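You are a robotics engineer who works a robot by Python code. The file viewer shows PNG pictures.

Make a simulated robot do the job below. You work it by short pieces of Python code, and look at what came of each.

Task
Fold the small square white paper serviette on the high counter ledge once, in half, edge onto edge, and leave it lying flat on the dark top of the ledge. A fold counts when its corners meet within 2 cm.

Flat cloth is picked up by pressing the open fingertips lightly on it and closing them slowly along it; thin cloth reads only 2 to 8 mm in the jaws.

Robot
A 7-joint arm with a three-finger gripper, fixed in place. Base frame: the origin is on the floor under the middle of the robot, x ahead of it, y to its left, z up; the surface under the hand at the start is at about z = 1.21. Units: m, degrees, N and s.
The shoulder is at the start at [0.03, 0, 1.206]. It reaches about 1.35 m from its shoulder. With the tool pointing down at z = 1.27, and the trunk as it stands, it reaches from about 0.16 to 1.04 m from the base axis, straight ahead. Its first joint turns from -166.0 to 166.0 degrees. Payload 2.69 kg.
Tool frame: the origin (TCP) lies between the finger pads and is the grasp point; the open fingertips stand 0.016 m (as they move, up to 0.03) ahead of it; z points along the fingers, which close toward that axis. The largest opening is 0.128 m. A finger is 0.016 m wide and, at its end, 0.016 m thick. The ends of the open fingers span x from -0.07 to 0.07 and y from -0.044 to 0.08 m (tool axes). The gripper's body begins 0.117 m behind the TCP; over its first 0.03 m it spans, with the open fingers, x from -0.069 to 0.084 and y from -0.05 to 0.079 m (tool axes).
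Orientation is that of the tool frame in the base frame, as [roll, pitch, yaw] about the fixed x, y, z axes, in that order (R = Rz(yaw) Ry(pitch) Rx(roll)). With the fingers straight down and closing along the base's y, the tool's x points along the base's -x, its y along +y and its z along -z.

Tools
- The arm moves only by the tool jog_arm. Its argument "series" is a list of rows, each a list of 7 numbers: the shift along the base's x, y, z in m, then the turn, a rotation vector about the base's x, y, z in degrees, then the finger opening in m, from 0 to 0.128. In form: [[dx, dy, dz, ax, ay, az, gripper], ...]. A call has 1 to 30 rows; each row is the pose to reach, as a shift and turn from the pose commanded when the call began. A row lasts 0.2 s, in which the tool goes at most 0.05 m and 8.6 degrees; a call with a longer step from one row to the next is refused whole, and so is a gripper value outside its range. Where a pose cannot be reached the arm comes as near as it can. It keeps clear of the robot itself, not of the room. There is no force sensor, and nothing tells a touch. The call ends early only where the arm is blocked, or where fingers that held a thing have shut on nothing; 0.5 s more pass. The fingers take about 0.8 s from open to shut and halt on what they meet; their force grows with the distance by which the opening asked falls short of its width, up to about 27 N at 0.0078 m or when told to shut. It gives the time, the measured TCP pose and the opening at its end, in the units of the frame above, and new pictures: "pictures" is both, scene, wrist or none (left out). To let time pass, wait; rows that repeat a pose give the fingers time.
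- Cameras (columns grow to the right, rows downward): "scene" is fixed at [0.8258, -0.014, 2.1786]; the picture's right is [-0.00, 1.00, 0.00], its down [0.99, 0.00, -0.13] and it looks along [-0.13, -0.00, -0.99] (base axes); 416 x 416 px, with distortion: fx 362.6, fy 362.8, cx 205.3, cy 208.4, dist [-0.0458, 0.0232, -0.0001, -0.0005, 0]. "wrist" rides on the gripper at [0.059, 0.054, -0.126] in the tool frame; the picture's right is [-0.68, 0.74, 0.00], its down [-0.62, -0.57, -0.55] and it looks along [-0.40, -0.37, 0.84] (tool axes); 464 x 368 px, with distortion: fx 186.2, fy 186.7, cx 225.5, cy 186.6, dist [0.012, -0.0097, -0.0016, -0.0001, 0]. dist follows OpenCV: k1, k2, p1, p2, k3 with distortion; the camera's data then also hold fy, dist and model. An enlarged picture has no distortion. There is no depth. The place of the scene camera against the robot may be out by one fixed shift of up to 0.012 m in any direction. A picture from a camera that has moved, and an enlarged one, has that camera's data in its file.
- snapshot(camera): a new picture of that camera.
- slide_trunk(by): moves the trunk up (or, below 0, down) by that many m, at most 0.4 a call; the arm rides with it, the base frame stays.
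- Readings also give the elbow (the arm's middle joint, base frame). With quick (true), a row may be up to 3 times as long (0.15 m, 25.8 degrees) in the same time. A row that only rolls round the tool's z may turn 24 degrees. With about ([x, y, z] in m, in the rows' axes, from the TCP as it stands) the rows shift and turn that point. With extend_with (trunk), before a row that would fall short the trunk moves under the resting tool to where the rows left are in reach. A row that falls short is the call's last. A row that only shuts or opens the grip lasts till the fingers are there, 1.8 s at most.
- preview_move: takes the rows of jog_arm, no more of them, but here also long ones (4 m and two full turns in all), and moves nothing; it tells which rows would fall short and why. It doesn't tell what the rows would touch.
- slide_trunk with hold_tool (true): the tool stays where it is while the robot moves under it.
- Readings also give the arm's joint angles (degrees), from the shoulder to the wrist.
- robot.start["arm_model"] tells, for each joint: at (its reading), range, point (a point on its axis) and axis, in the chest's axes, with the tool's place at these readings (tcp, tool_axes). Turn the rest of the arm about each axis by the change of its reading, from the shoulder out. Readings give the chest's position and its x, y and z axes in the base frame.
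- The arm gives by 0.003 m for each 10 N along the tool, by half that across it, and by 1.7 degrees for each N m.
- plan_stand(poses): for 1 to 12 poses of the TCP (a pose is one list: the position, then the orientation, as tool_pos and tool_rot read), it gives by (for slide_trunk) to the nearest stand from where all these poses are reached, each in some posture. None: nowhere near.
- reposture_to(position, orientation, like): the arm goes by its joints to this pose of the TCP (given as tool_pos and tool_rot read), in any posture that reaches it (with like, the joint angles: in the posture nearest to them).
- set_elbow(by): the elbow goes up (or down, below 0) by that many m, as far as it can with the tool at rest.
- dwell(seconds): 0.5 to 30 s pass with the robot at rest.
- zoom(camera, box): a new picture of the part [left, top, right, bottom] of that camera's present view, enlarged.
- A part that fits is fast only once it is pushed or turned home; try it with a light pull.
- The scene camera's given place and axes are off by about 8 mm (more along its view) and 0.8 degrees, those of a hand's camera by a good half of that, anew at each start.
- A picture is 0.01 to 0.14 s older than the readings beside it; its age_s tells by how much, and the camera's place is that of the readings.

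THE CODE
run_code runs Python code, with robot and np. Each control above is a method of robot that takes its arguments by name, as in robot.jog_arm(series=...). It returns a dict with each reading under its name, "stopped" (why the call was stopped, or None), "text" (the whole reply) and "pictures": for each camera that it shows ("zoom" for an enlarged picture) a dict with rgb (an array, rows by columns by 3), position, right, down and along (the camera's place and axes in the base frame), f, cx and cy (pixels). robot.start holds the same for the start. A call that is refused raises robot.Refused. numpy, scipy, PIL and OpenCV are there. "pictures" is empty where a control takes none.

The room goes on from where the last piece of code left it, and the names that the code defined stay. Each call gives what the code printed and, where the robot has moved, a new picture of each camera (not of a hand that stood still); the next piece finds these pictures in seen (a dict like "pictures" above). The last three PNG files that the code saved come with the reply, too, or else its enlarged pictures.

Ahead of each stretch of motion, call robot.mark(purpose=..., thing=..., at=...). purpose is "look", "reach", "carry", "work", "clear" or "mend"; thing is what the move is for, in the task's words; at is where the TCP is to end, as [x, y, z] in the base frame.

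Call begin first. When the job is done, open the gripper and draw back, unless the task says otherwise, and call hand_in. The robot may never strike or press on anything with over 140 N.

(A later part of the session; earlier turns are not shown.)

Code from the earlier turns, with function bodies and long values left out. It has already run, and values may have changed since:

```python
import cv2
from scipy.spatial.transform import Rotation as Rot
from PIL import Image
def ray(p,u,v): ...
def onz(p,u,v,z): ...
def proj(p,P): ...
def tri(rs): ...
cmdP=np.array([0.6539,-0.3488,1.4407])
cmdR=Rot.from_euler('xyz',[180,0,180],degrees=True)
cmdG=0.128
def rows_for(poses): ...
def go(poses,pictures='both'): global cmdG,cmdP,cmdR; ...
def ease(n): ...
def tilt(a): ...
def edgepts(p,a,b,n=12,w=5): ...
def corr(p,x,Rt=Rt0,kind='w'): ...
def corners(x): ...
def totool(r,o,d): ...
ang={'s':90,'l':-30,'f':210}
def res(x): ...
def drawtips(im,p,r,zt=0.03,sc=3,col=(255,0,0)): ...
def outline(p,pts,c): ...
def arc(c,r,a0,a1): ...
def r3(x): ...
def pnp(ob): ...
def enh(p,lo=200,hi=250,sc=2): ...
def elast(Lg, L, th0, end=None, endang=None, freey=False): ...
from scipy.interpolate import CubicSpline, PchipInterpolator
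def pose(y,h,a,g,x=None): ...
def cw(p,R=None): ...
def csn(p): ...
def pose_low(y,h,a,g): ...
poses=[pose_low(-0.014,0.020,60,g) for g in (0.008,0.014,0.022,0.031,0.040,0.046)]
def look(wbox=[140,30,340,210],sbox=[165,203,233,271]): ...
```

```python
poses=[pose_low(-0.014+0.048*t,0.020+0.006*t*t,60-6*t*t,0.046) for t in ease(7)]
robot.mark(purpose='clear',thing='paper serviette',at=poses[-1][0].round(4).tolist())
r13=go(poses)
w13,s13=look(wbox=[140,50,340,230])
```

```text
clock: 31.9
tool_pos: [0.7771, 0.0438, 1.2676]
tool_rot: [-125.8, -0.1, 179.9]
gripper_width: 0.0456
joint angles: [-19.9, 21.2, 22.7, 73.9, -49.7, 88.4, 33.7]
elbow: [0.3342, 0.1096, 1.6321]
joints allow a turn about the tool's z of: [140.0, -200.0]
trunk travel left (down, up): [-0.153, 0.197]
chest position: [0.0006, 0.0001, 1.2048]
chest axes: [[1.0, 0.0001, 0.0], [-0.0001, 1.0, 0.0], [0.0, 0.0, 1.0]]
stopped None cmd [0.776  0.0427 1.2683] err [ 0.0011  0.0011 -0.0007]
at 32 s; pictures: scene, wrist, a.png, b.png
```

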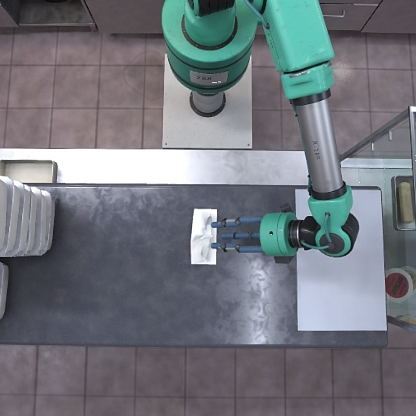

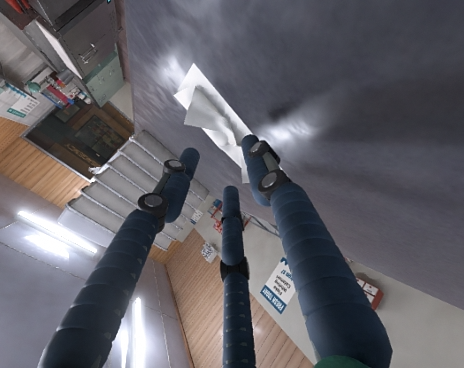

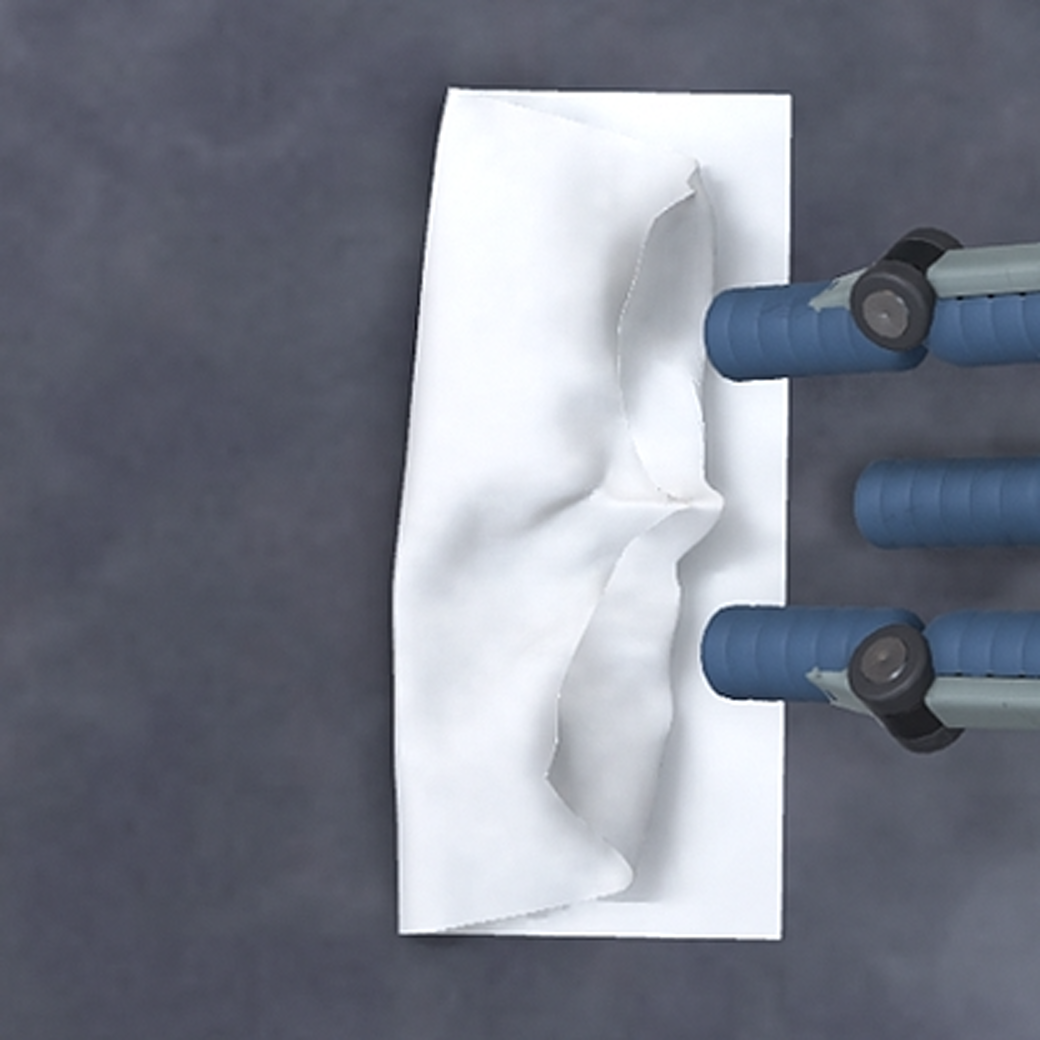

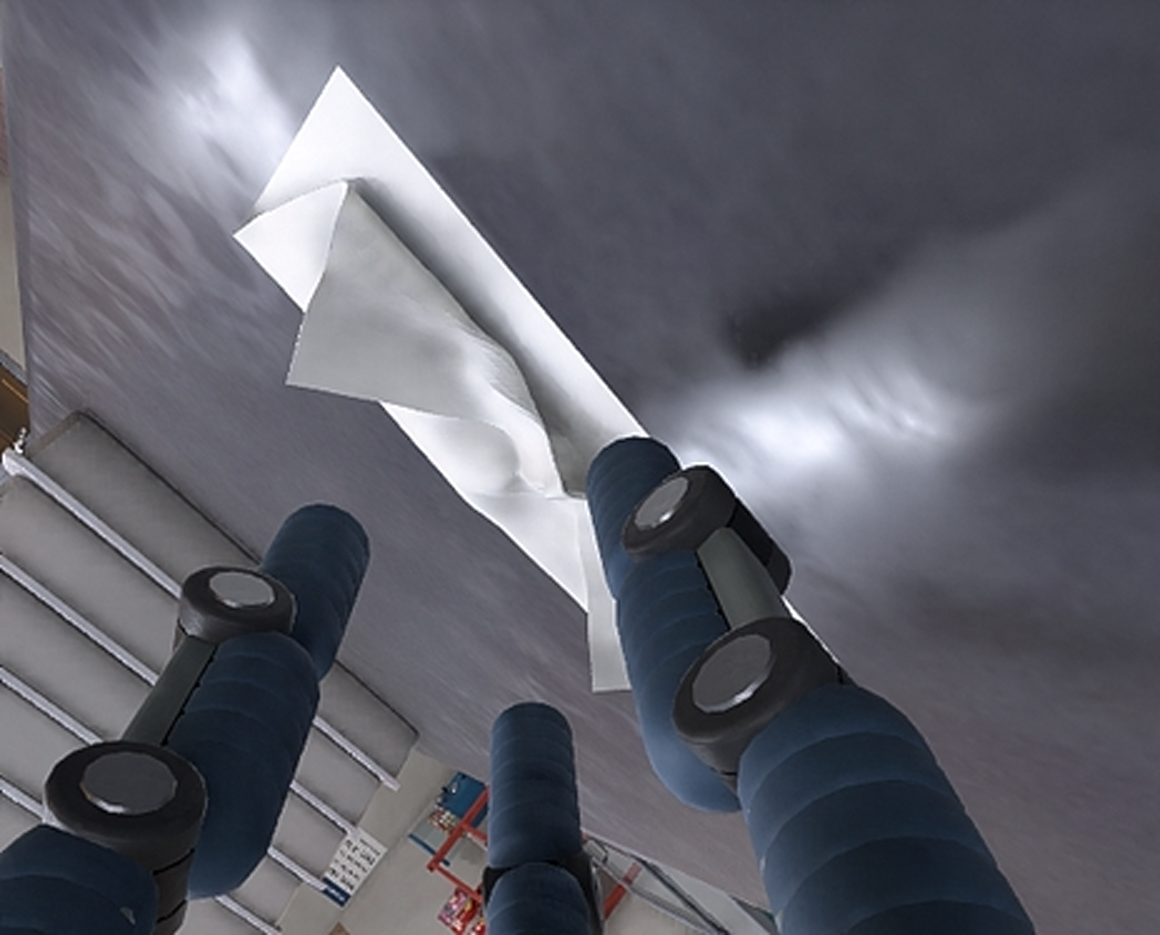

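```python
def T2(sp_,wp_,s_=None,w_=None):
    P,e=tri([ray(csn(s_),(sp_[0]+.5)/2.5-.5,(sp_[1]+.5)/2.5-.5),ray(cw(w_),(wp_[0]+.5)/2.5-.5,(wp_[1]+.5)/2.5-.5)]); return P.round(4),round(2*e[0],4)
def S2(sp_,h,s_): return onz(csn(s_),(sp_[0]+.5)/2.5-.5,(sp_[1]+.5)/2.5-.5,1.2105+h).round(4)
for nm,a_,b_ in (('near corner',(655,218),(286,384)),('far corner',(547,775),(592,691)),('near ridge',(697,160),(348,180)),('near low',(791,95),(338,66)),('fold near',(449,88),(233,236)),('pleat',(685,503),(575,497))):
    print(nm,T2(a_,b_,s13,w13))
for nm,a_,h in (('far ridge',(632,880),.004),('far low',(781,939),0),('fold far',(399,934),.005),('fold mid',(400,520),.005),('pleat tip',(722,500),.015),('pleat root',(595,492),.01)): print(nm,S2(a_,h,s13))
w14,s14=look(wbox=[170,90,270,190],sbox=[190,220,222,252])
```

```text
near corner (array([ 0.7269, -0.001 ,  1.2443]), np.float64(0.0001))
far corner (array([ 0.8218, -0.0188,  1.2398]), np.float64(0.0011))
near ridge (array([0.7127, 0.0066, 1.2134]), np.float64(0.0007))
near low (array([0.7012, 0.0234, 1.2107]), np.float64(0.0008))
fold near (array([ 0.7016, -0.0376,  1.2189]), np.float64(0.0007))
pleat (array([0.7769, 0.0058, 1.2219]), np.float64(0.005))
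far ridge [ 0.8402 -0.0037  1.2145]
far low [0.8503 0.0226 1.2105]
fold far [ 0.85   -0.0443  1.2155]
fold mid [ 0.7778 -0.0452  1.2155]
pleat tip [0.7742 0.0113 1.2255]
pleat root [ 0.7728 -0.0109  1.2205]
at 32 s; pictures: a.png, b.png
```

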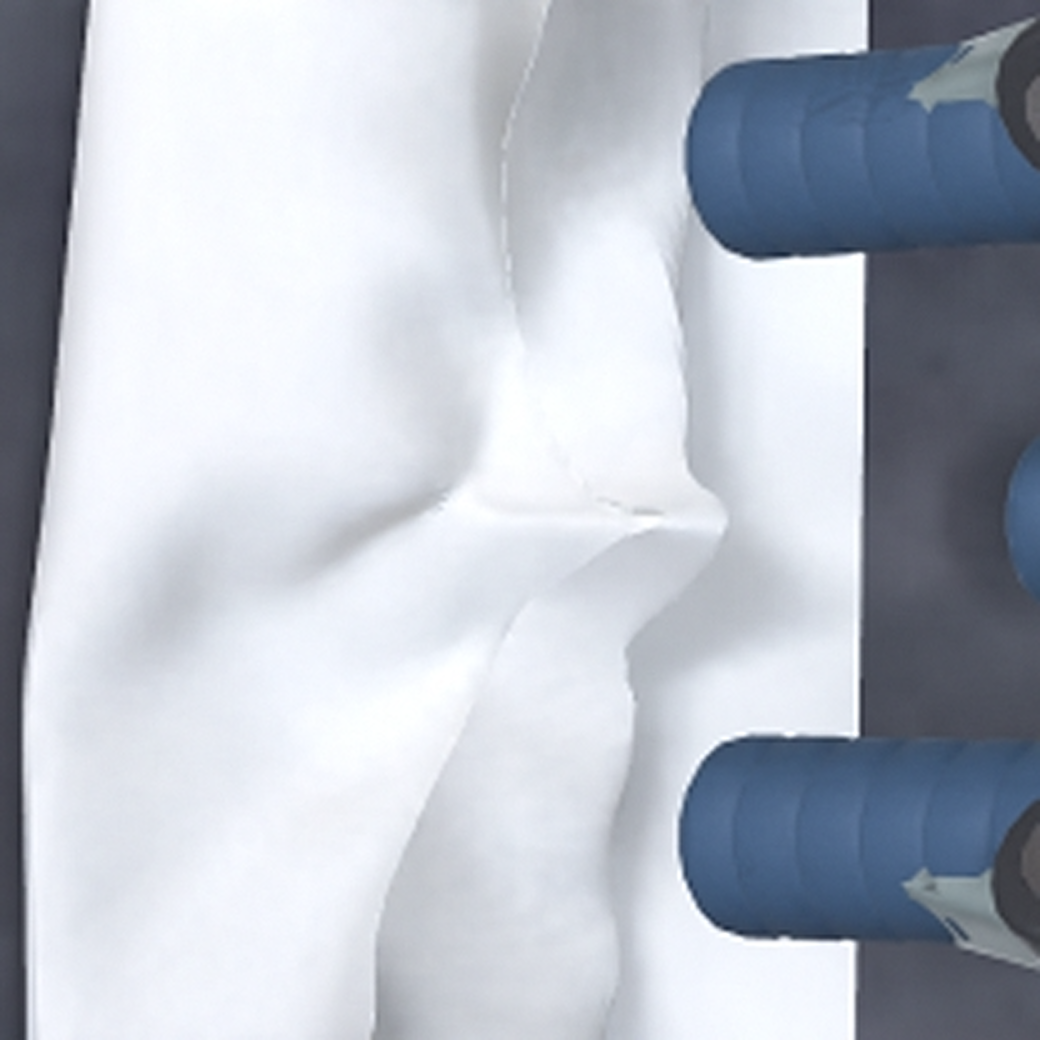

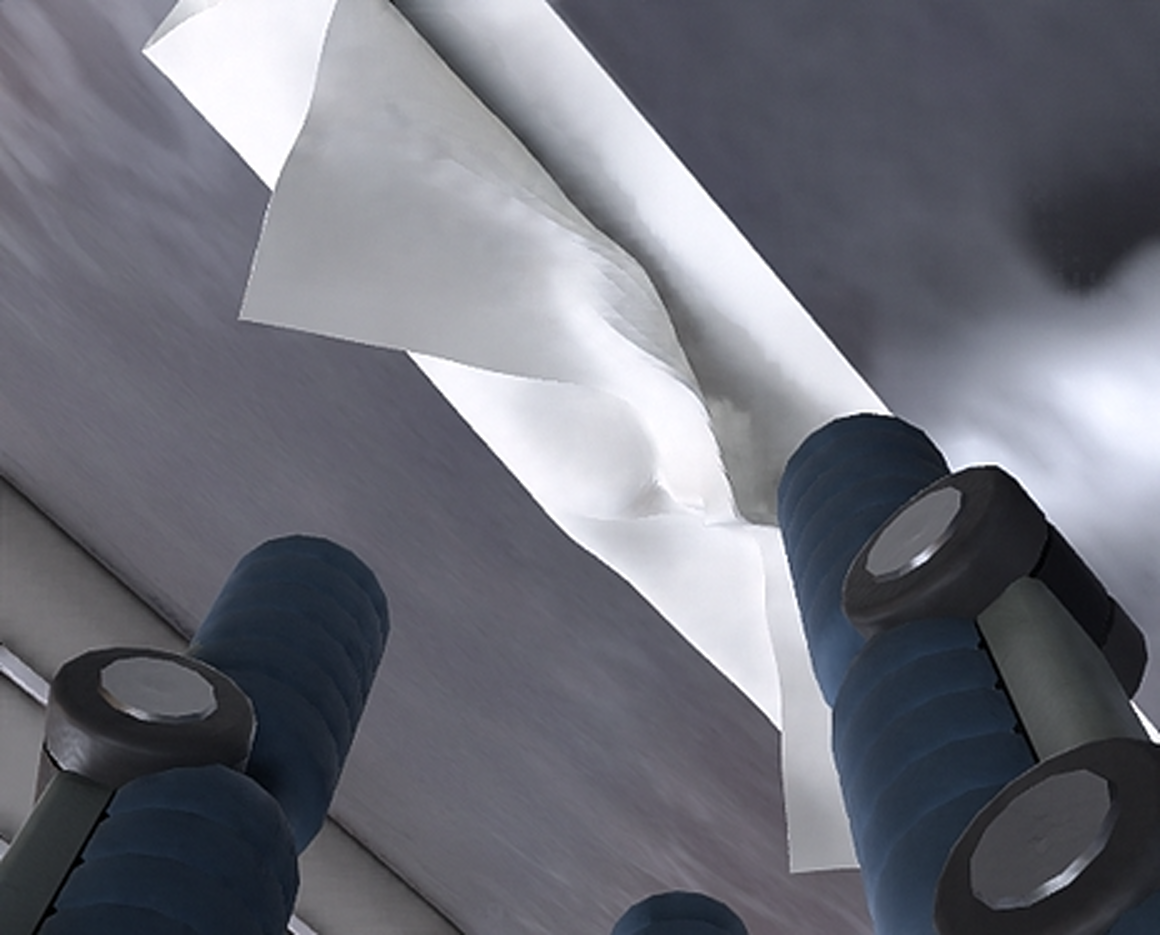

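```python
from scipy.spatial.transform import Slerp
def ori(a,yaw): return Rot.from_rotvec([0,0,yaw],degrees=True)*tilt(a)
def tipc(P,R): return P+R.apply([0,0,0.03])
def fromtip(Tp,R,g): return (np.array(Tp)-R.apply([0,0,0.03]),R,g)
def fingers(P,R,g):
    rc=g/2+0.008
    return {k:(P+R.apply([rc*np.cos(np.radians(a)),rc*np.sin(np.radians(a)),0.03])).round(4) for k,a in ang.items()}
T0=tipc(cmdP,cmdR); R1=ori(1.2,-8); sl=Slerp([0,1],Rot.concatenate([cmdR,R1]))
K=np.array([[*T0,0],[0.7765,0.006,1.256,.4],[0.777,-0.007,1.254,.78],[0.777,-0.0105,1.242,.97],[0.777,-0.0095,1.226,1]])
sp=PchipInterpolator([0,.3,.58,.8,1],K)
poses=[fromtip(sp(t)[:3],sl(min(1,sp(t)[3])),0.038) for t in ease(14)]
for p in poses[::2]+poses[-1:]: print(fingers(*p))
robot.mark(purpose='mend',thing='paper serviette',at=[0.777,-0.009,1.24])
r15=go(poses)
w15,s15=look(wbox=[130,60,350,240])
```

```text
{'s': array([0.7761, 0.0341, 1.2295]), 'l': array([0.7526, 0.0098, 1.2618]), 'f': array([0.7994, 0.0097, 1.2619])}
{'s': array([0.7768, 0.0325, 1.2345]), 'l': array([0.7525, 0.0048, 1.2633]), 'f': array([0.7993, 0.0038, 1.2637])}
{'s': array([0.7779, 0.0288, 1.2411]), 'l': array([ 0.7524, -0.0036,  1.2631]), 'f': array([ 0.7991, -0.0061,  1.2638])}
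{'s': array([0.7795, 0.0214, 1.2466]), 'l': array([ 0.7524, -0.0147,  1.2587]), 'f': array([ 0.7989, -0.0192,  1.2594])}
{'s': array([0.7805, 0.0169, 1.2455]), 'l': array([ 0.7521, -0.02  ,  1.2495]), 'f': array([ 0.7985, -0.026 ,  1.2497])}
{'s': array([0.7807, 0.0163, 1.2353]), 'l': array([ 0.752 , -0.0206,  1.2365]), 'f': array([ 0.7983, -0.027 ,  1.2366])}
{'s': array([0.7808, 0.017 , 1.2268]), 'l': array([ 0.752 , -0.0198,  1.2276]), 'f': array([ 0.7983, -0.0263,  1.2276])}
{'s': array([0.7808, 0.0172, 1.2254]), 'l': array([ 0.752 , -0.0196,  1.2263]), 'f': array([ 0.7983, -0.0261,  1.2263])}
clock: 35.2
tool_pos: [0.777, -0.0086, 1.2561]
tool_rot: [-178.7, 0.0, 172.0]
gripper_width: 0.0374
joint angles: [0.2, 13.4, 21.1, 76.5, -1.4, 69.3, 8.2]
elbow: [0.2866, -0.0017, 1.6782]
joints allow a turn about the tool's z of: [160.0, -180.0]
trunk travel left (down, up): [-0.153, 0.197]
chest position: [0.0005, 0.0002, 1.2048]
chest axes: [[1.0, 0.0001, 0.0], [-0.0001, 1.0, -0.0001], [0.0, 0.0001, 1.0]]
stopped None cmd [ 0.7771 -0.0089  1.256 ] err [-0.0001  0.0003  0.0001]
at 35 s; pictures: scene, wrist, a.png, b.png
```

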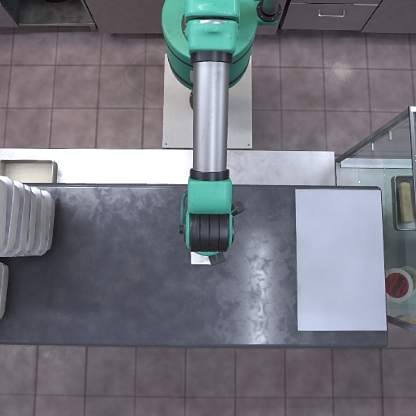

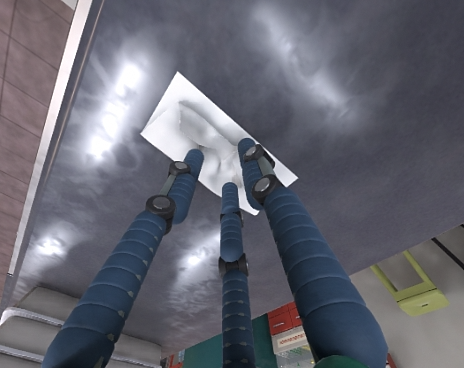

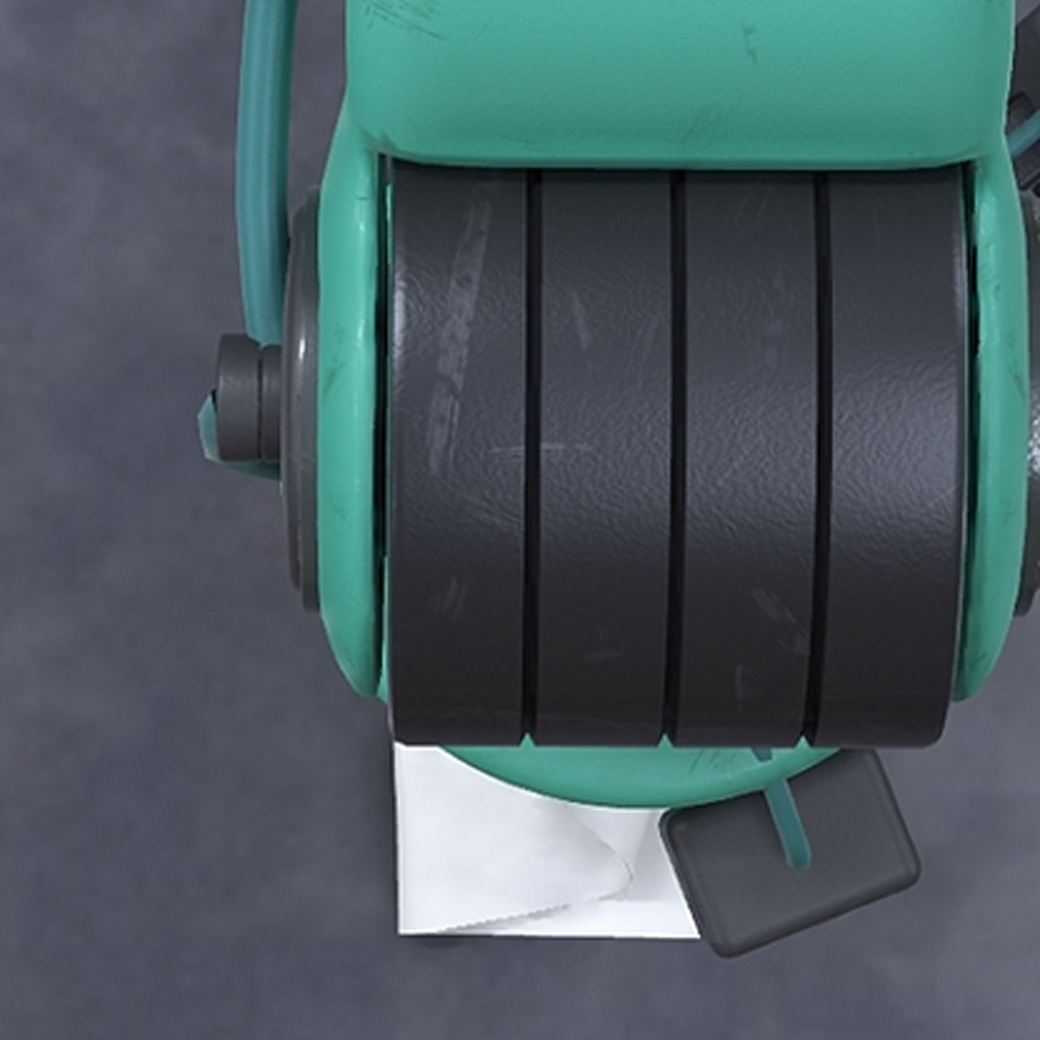

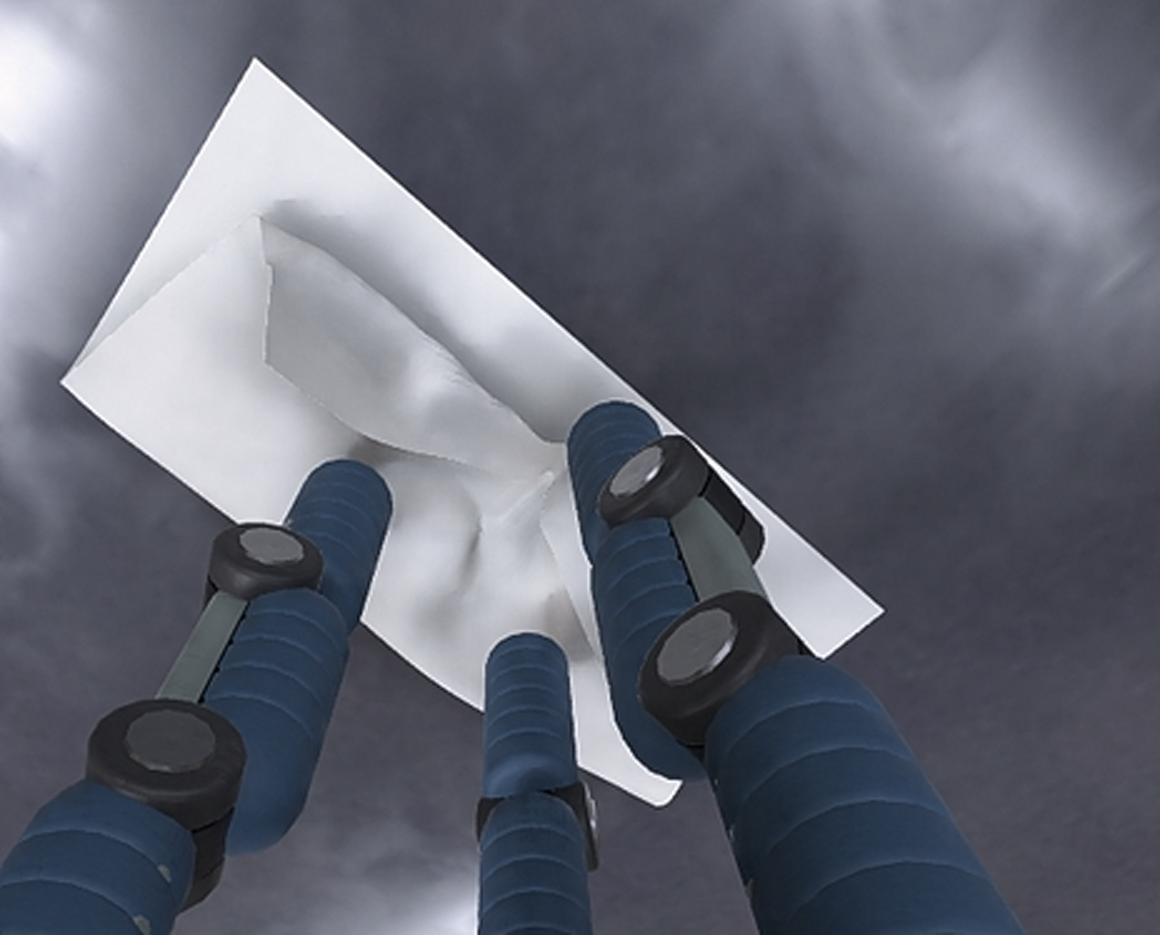

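```python
def W2(wp_,h,w_,R=None): return onz(cw(w_,R),(wp_[0]+.5)/2.5-.5,(wp_[1]+.5)/2.5-.5,1.2105+h).round(4)
print(W2((254,58),0,w15),W2((885,611),0,w15))
T0=tipc(cmdP,cmdR); T1=np.array([0.777,-0.0095,1.2098])
r16=go([fromtip(T0+(T1-T0)*t,R1,0.038) for t in ease(5)])
w16=robot.zoom(camera='wrist',box=[130,60,350,240])['pictures']['zoom']
u=R1.apply([0,1,0]); u[2]=0
gs=[0.0415,0.045,0.0485,0.0485]; gl=[0.038,0.0415,0.045,0.0485]
r17=go([fromtip(T1-u*(b-0.038)/2,R1,a) for a,b in zip(gs,gl)])
w17=robot.zoom(camera='wrist',box=[130,60,350,240])['pictures']['zoom']
def sv(p,n): Image.fromarray(cv2.resize(p['rgb'],None,fx=2.5,fy=2.5,interpolation=cv2.INTER_CUBIC)).save(n)
sv(w16,'a.png'); sv(w17,'b.png')
```

```text
[0.7021 0.0232 1.2105] [0.8515 0.0227 1.2105]
clock: 36.5
tool_pos: [0.7773, -0.0097, 1.2417]
tool_rot: [-178.8, 0.0, 172.1]
gripper_width: 0.0374
joint angles: [0.2, 13.5, 21.7, 77.1, -1.3, 67.8, 8.2]
elbow: [0.2886, -0.0023, 1.6743]
joints allow a turn about the tool's z of: [160.0, -180.0]
trunk travel left (down, up): [-0.153, 0.197]
chest position: [0.0005, 0.0, 1.2049]
chest axes: [[1.0, 0.0001, 0.0], [-0.0001, 1.0, 0.0001], [0.0, -0.0001, 1.0]]
stopped None cmd [ 0.7771 -0.0089  1.2398] err [ 0.0002 -0.0008  0.0019]
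clock: 37.6
tool_pos: [0.7776, -0.0122, 1.2408]
tool_rot: [-179.1, 0.1, 172.1]
gripper_width: 0.0488
joint angles: [0.6, 13.4, 21.8, 77.2, -1.0, 67.7, 7.7]
elbow: [0.2906, -0.001, 1.6739]
joints allow a turn about the tool's z of: [160.0, -180.0]
trunk travel left (down, up): [-0.153, 0.197]
chest position: [0.0006, 0.0003, 1.2048]
chest axes: [[1.0, 0.0001, -0.0001], [-0.0001, 1.0, -0.0002], [0.0001, 0.0002, 1.0]]
stopped None cmd [ 0.7764 -0.0141  1.2398] err [0.0012 0.0019 0.001 ]
at 38 s; pictures: scene, wrist, a.png, b.png
```

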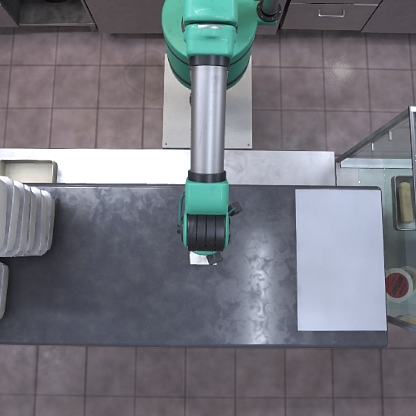

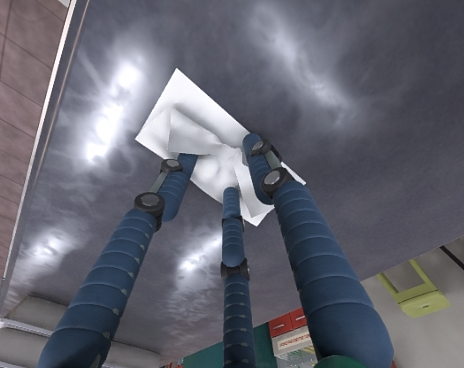

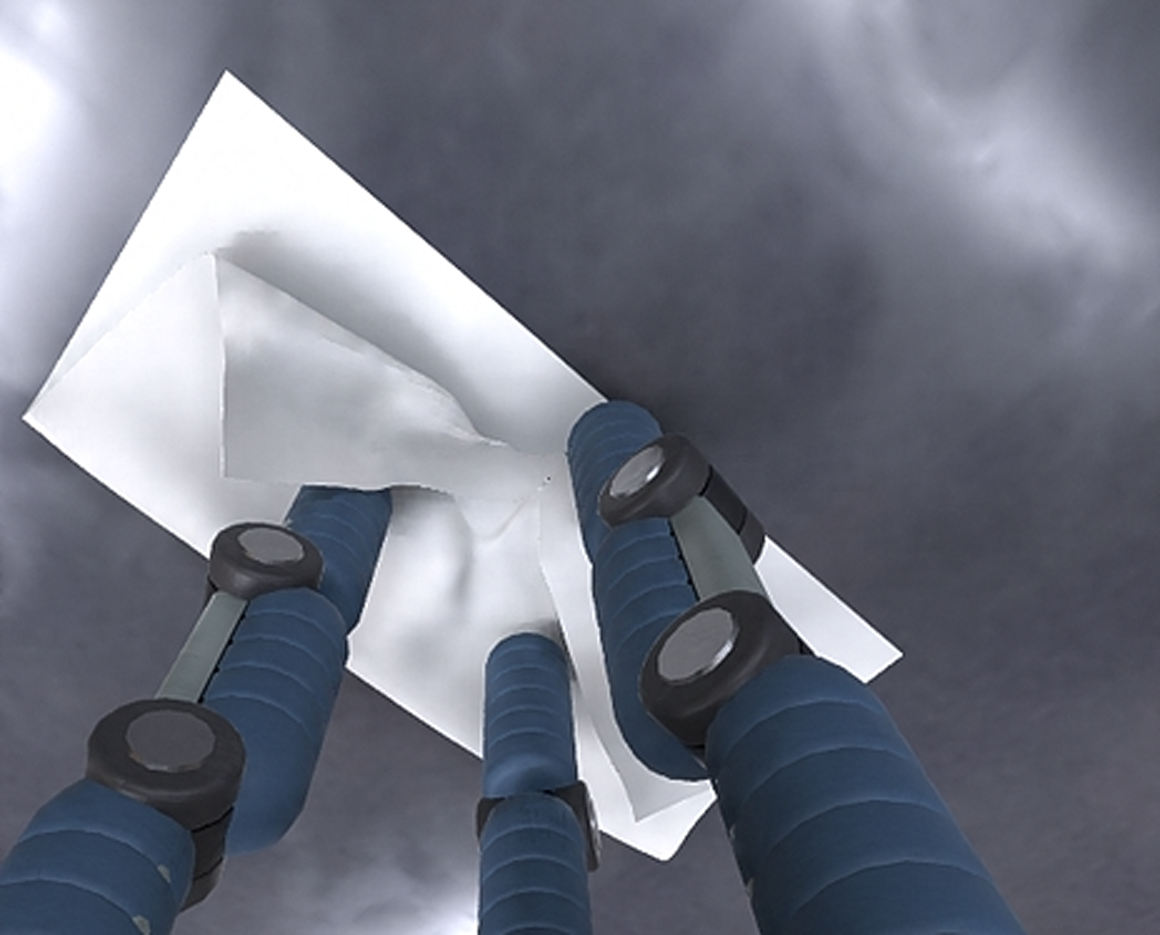

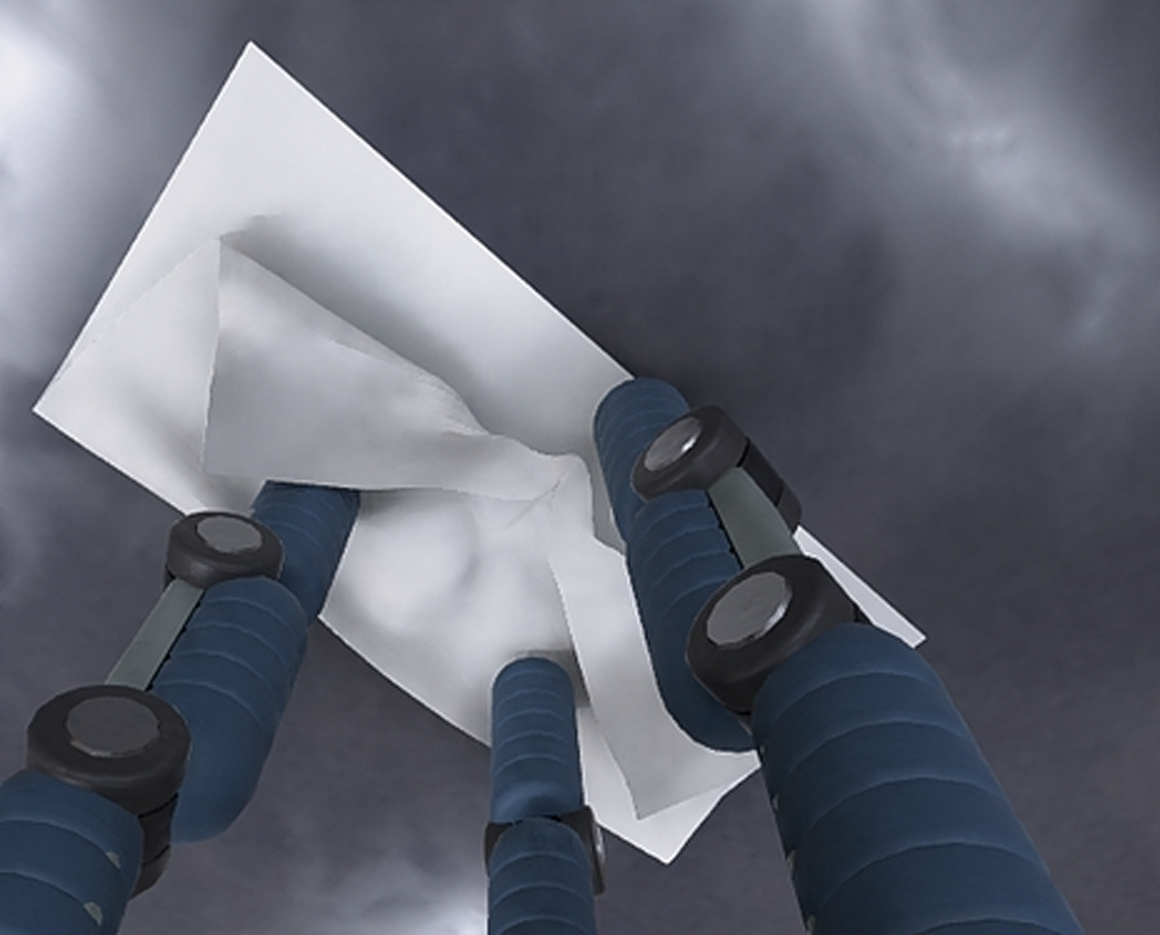

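```python
for nm,a_,b_,h in (('near low',(226,70),(250,42),0),('far low',(903,655),(927,638),0),('fold near',(23,417),(33,409),.008),('fold far',(666,860),(668,864),.006),('near ridge',(214,253),(220,238),.005),('fold mid',(420,715),(410,695),.006),('near corner',(222,476),(203,471),.03),('far corner',(636,820),(638,818),.028),('pleat notch',(548,480),(560,482),.012)):
    print(nm,W2(a_,h,w16),W2(b_,h,w17))
w18,s18=look(wbox=[185,120,275,210],sbox=[180,240,220,280])
```

```text
near low [0.7035 0.0237 1.2105] [0.7032 0.0236 1.2105]
far low [0.8524 0.023  1.2105] [0.8518 0.0232 1.2105]
fold near [ 0.7042 -0.0365  1.2185] [ 0.7038 -0.039   1.2185]
fold far [ 0.8525 -0.0415  1.2165] [ 0.8524 -0.0472  1.2165]
near ridge [0.7148 0.0036 1.2155] [0.7133 0.0009 1.2155]
fold mid [ 0.7886 -0.0445  1.2165] [ 0.7831 -0.0468  1.2165]
near corner [ 0.7331 -0.0126  1.2405] [ 0.7295 -0.0187  1.2405]
far corner [ 0.8234 -0.0234  1.2385] [ 0.8221 -0.028   1.2385]
pleat notch [0.7736 0.0104 1.2225] [0.7741 0.0062 1.2225]
at 38 s; pictures: a.png, b.png
```

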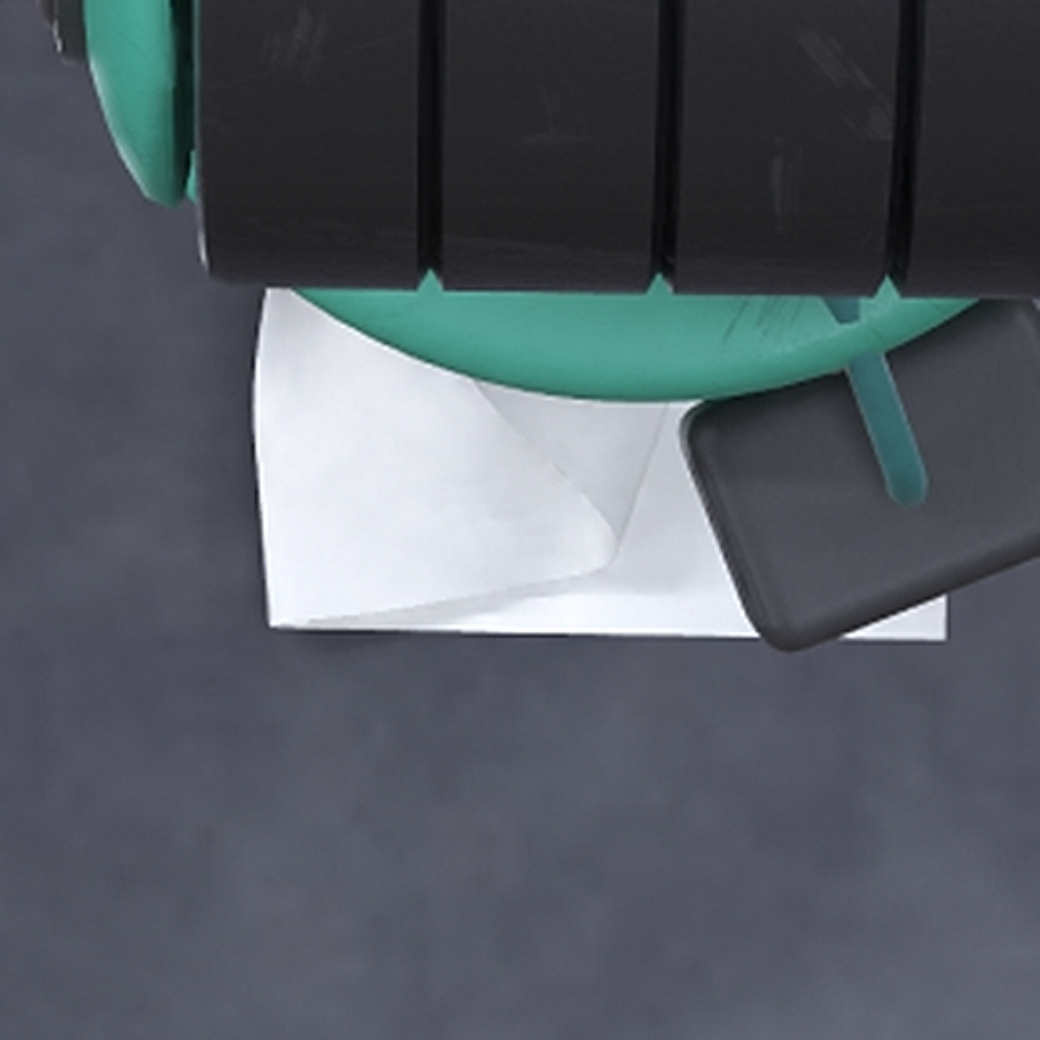

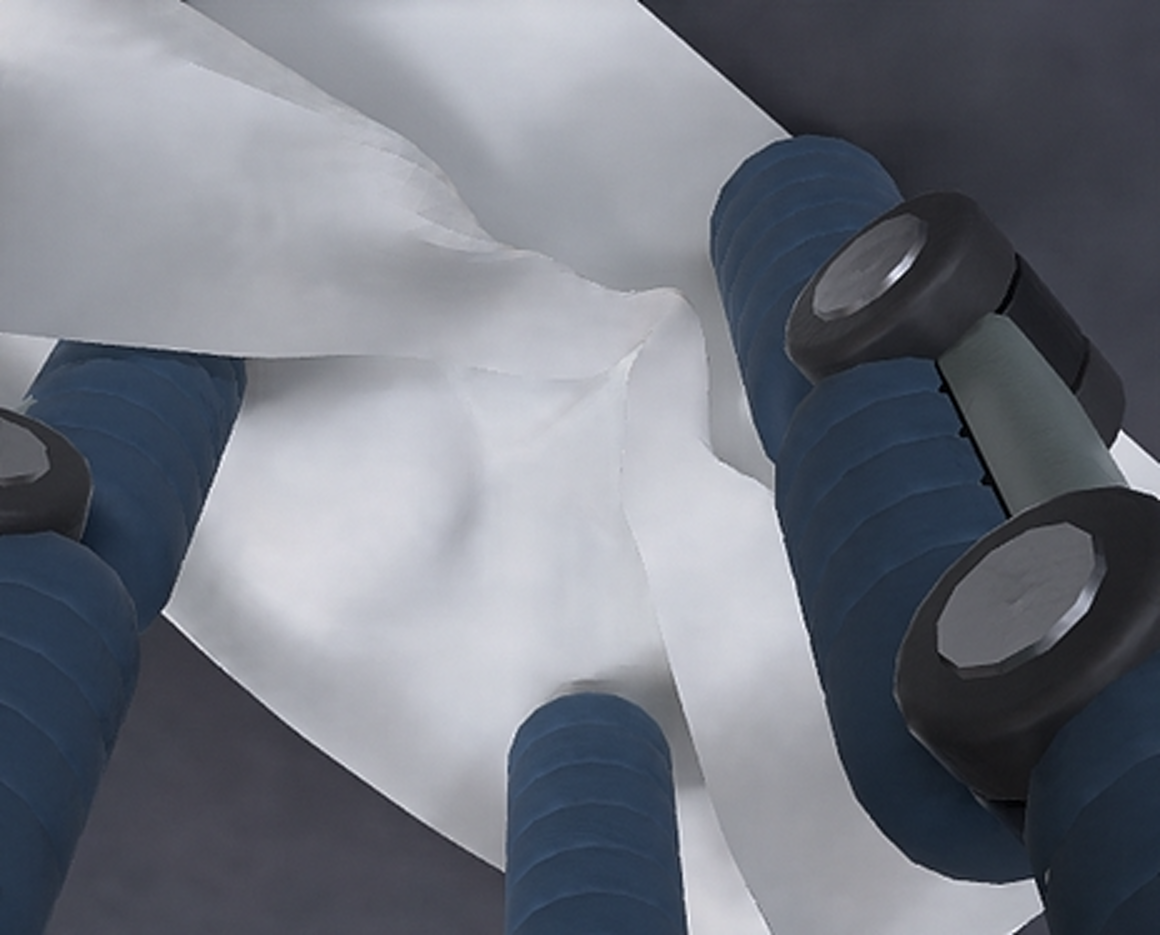

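```python
def tipz(g): r=g/2+0.008; return 0.0303-(0.079-np.sqrt(0.079**2-(r-0.027)**2))
def frommid(M,R,g,gcmd=None):
    r=g/2+0.008; return (np.array(M)-R.apply([0,-r/2,tipz(g)]),R,g if gcmd is None else gcmd)
def midnow(): return cmdP+cmdR.apply([0,-(cmdG/2+0.008)/2,tipz(cmdG)])
M0=midnow(); print(M0)
K=np.array([[*M0,cmdG,-8],[0.7742,-0.029,1.2175,0.052,-8],[0.775,-0.010,1.2195,0.066,-8],[0.776,0.010,1.2185,0.080,-8]])
sp=PchipInterpolator([0,.2,.6,1],K)
poses=[frommid(sp(t)[:3],ori(1.2,sp(t)[4]),sp(t)[3]) for t in ease(10)]
robot.mark(purpose='mend',thing='paper serviette',at=poses[-1][0].round(4).tolist())
r19=go(poses)
w19=robot.zoom(camera='wrist',box=[110,70,330,250])['pictures']['zoom']; sv(w19,'a.png')
```

```text
[ 0.77402546 -0.03066494  1.21001236]
clock: 40.0
tool_pos: [0.7807, 0.0341, 1.2469]
tool_rot: [-178.7, -0.1, 172.0]
gripper_width: 0.0794
joint angles: [-3.1, 14.0, 21.3, 76.4, -1.3, 68.5, 11.6]
elbow: [0.2926, 0.014, 1.6764]
joints allow a turn about the tool's z of: [160.0, -180.0]
trunk travel left (down, up): [-0.153, 0.197]
chest position: [0.0007, 0.0001, 1.2048]
chest axes: [[1.0, 0.0001, -0.0001], [-0.0001, 1.0, -0.0001], [0.0001, 0.0001, 1.0]]
stopped None cmd [0.7794 0.0343 1.2454] err [ 0.0013 -0.0002  0.0015]
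at 40 s; pictures: scene, wrist, a.png
```

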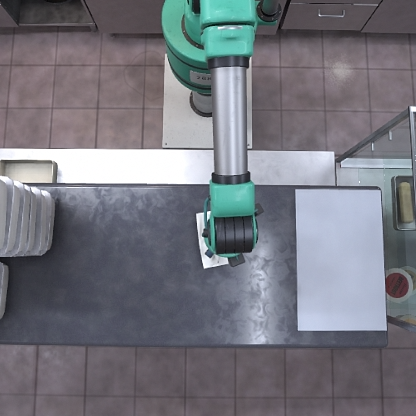

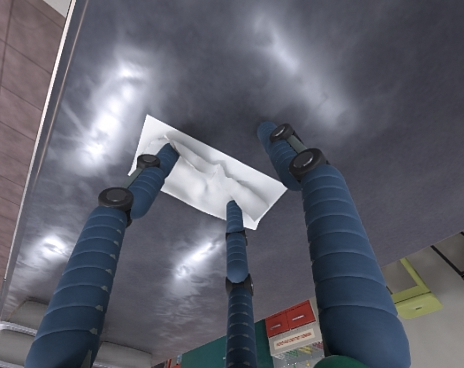

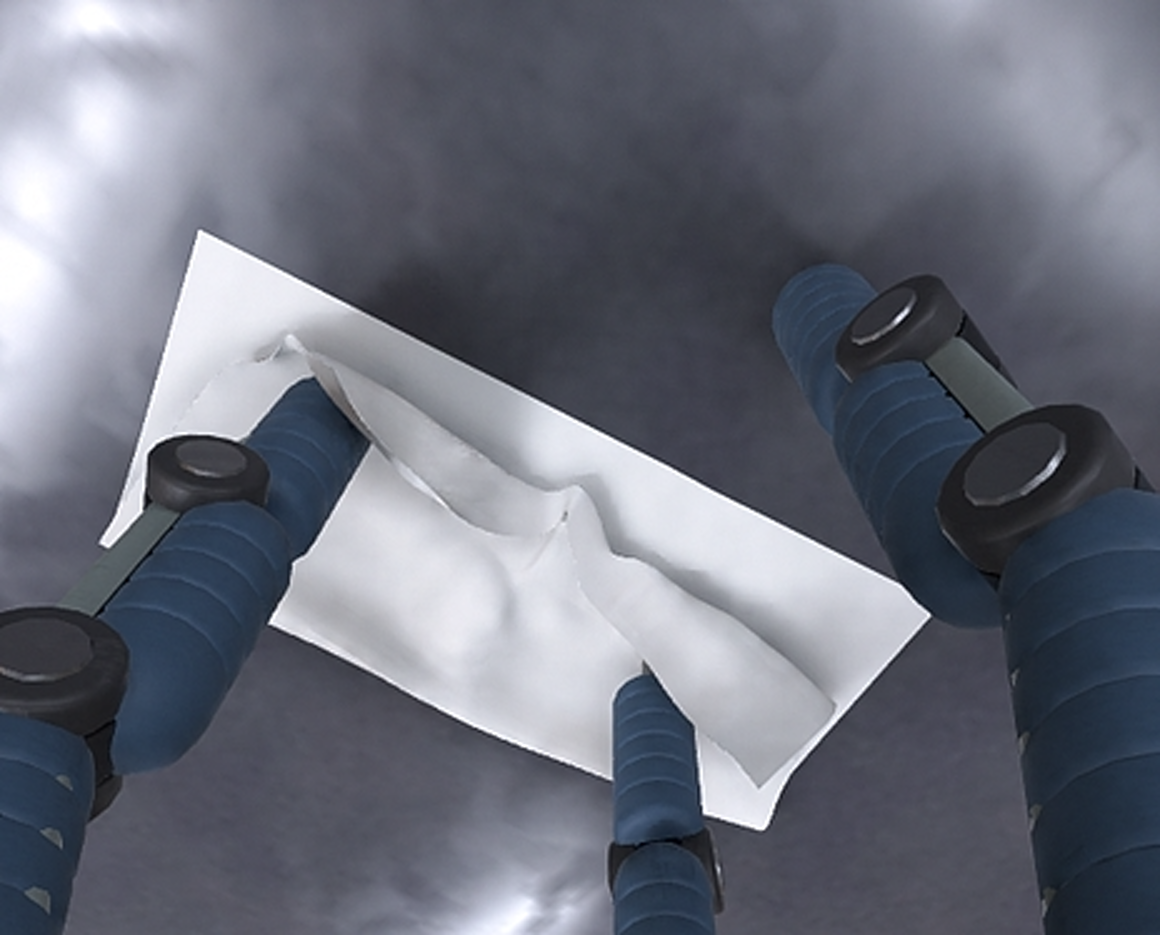

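```python
Ln=W2((199,229),0,w19); Lf=W2((931,615),0,w19); ex=(Lf-Ln)/np.linalg.norm(Lf-Ln); ey=np.array([-ex[1],ex[0],0]); O=(Ln+Lf)/2
print(Ln,Lf,np.linalg.norm(Lf-Ln),np.degrees(np.arctan2(ex[1],ex[0])),O)
def loc(P): return (np.array([(P-O)@ex,(P-O)@ey,P[2]-1.2105])*1000).round(1)
for nm,a_,h in (('fold near',(99,545),.008),('fold',(272,623),.007),('fold mid',(480,733),.007),('fold',(610,779),.007),('fold far',(765,830),.006),('near ridge',(290,337),.005),('far ridge',(835,708),.006),('far corner',(759,787),.028),('notch',(566,513),.012),('pleat tip',(580,487),.013),('tail edge n',(490,530),.012),('tail edge n2',(400,463),.022),('tail edge f',(582,588),.012),('tail edge f2',(640,655),.018),('bump',(480,610),.010)):
    P=W2(a_,h,w19); print(nm,P,loc(P))
print({k:loc(v) for k,v in fingers(cmdP,cmdR,cmdG).items()})
w20,s20=look(wbox=[160,130,270,230],sbox=[180,200,255,275])
```

```text
[0.7024 0.0257 1.2105] [0.8496 0.0521 1.2105] 0.1495486542901674 10.167775487411376 [0.776  0.0389 1.2105]
fold near [ 0.7149 -0.0347  1.2185] [-73.1 -61.7   8. ]
fold [ 0.7484 -0.0304  1.2175] [-39.4 -63.3   7. ]
fold mid [ 0.7962 -0.0272  1.2175] [  8.2 -68.6   7. ]
fold [ 0.8256 -0.0195  1.2175] [ 38.5 -66.2   7. ]
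fold far [ 0.8632 -0.0095  1.2165] [ 77.3 -63.    6. ]
near ridge [0.7227 0.0219 1.2155] [-55.5  -7.3   5. ]
far ridge [0.8485 0.0258 1.2165] [ 69.  -25.7   6. ]
far corner [0.8355 0.0135 1.2385] [ 54.1 -35.5  28. ]
notch [0.7758 0.0287 1.2225] [ -2. -10.  12.]
pleat tip [0.7742 0.0347 1.2235] [-2.5 -3.8 13. ]
tail edge n [0.7676 0.0173 1.2225] [-12.1 -19.8  12. ]
tail edge n2 [0.7472 0.0235 1.2325] [-31.1 -10.1  22. ]
tail edge f [0.7877 0.0183 1.2225] [  7.9 -22.3  12. ]
tail edge f2 [0.8029 0.0169 1.2285] [ 22.6 -26.4  18. ]
bump [0.7769 0.0007 1.2205] [ -5.9 -37.8  10. ]
{'s': array([17.3, 39.9,  4. ]), 'l': array([-44.6, -15.6,   5.5]), 'f': array([ 34.4, -41.4,   5.5])}
at 40 s; pictures: a.png, b.png
```

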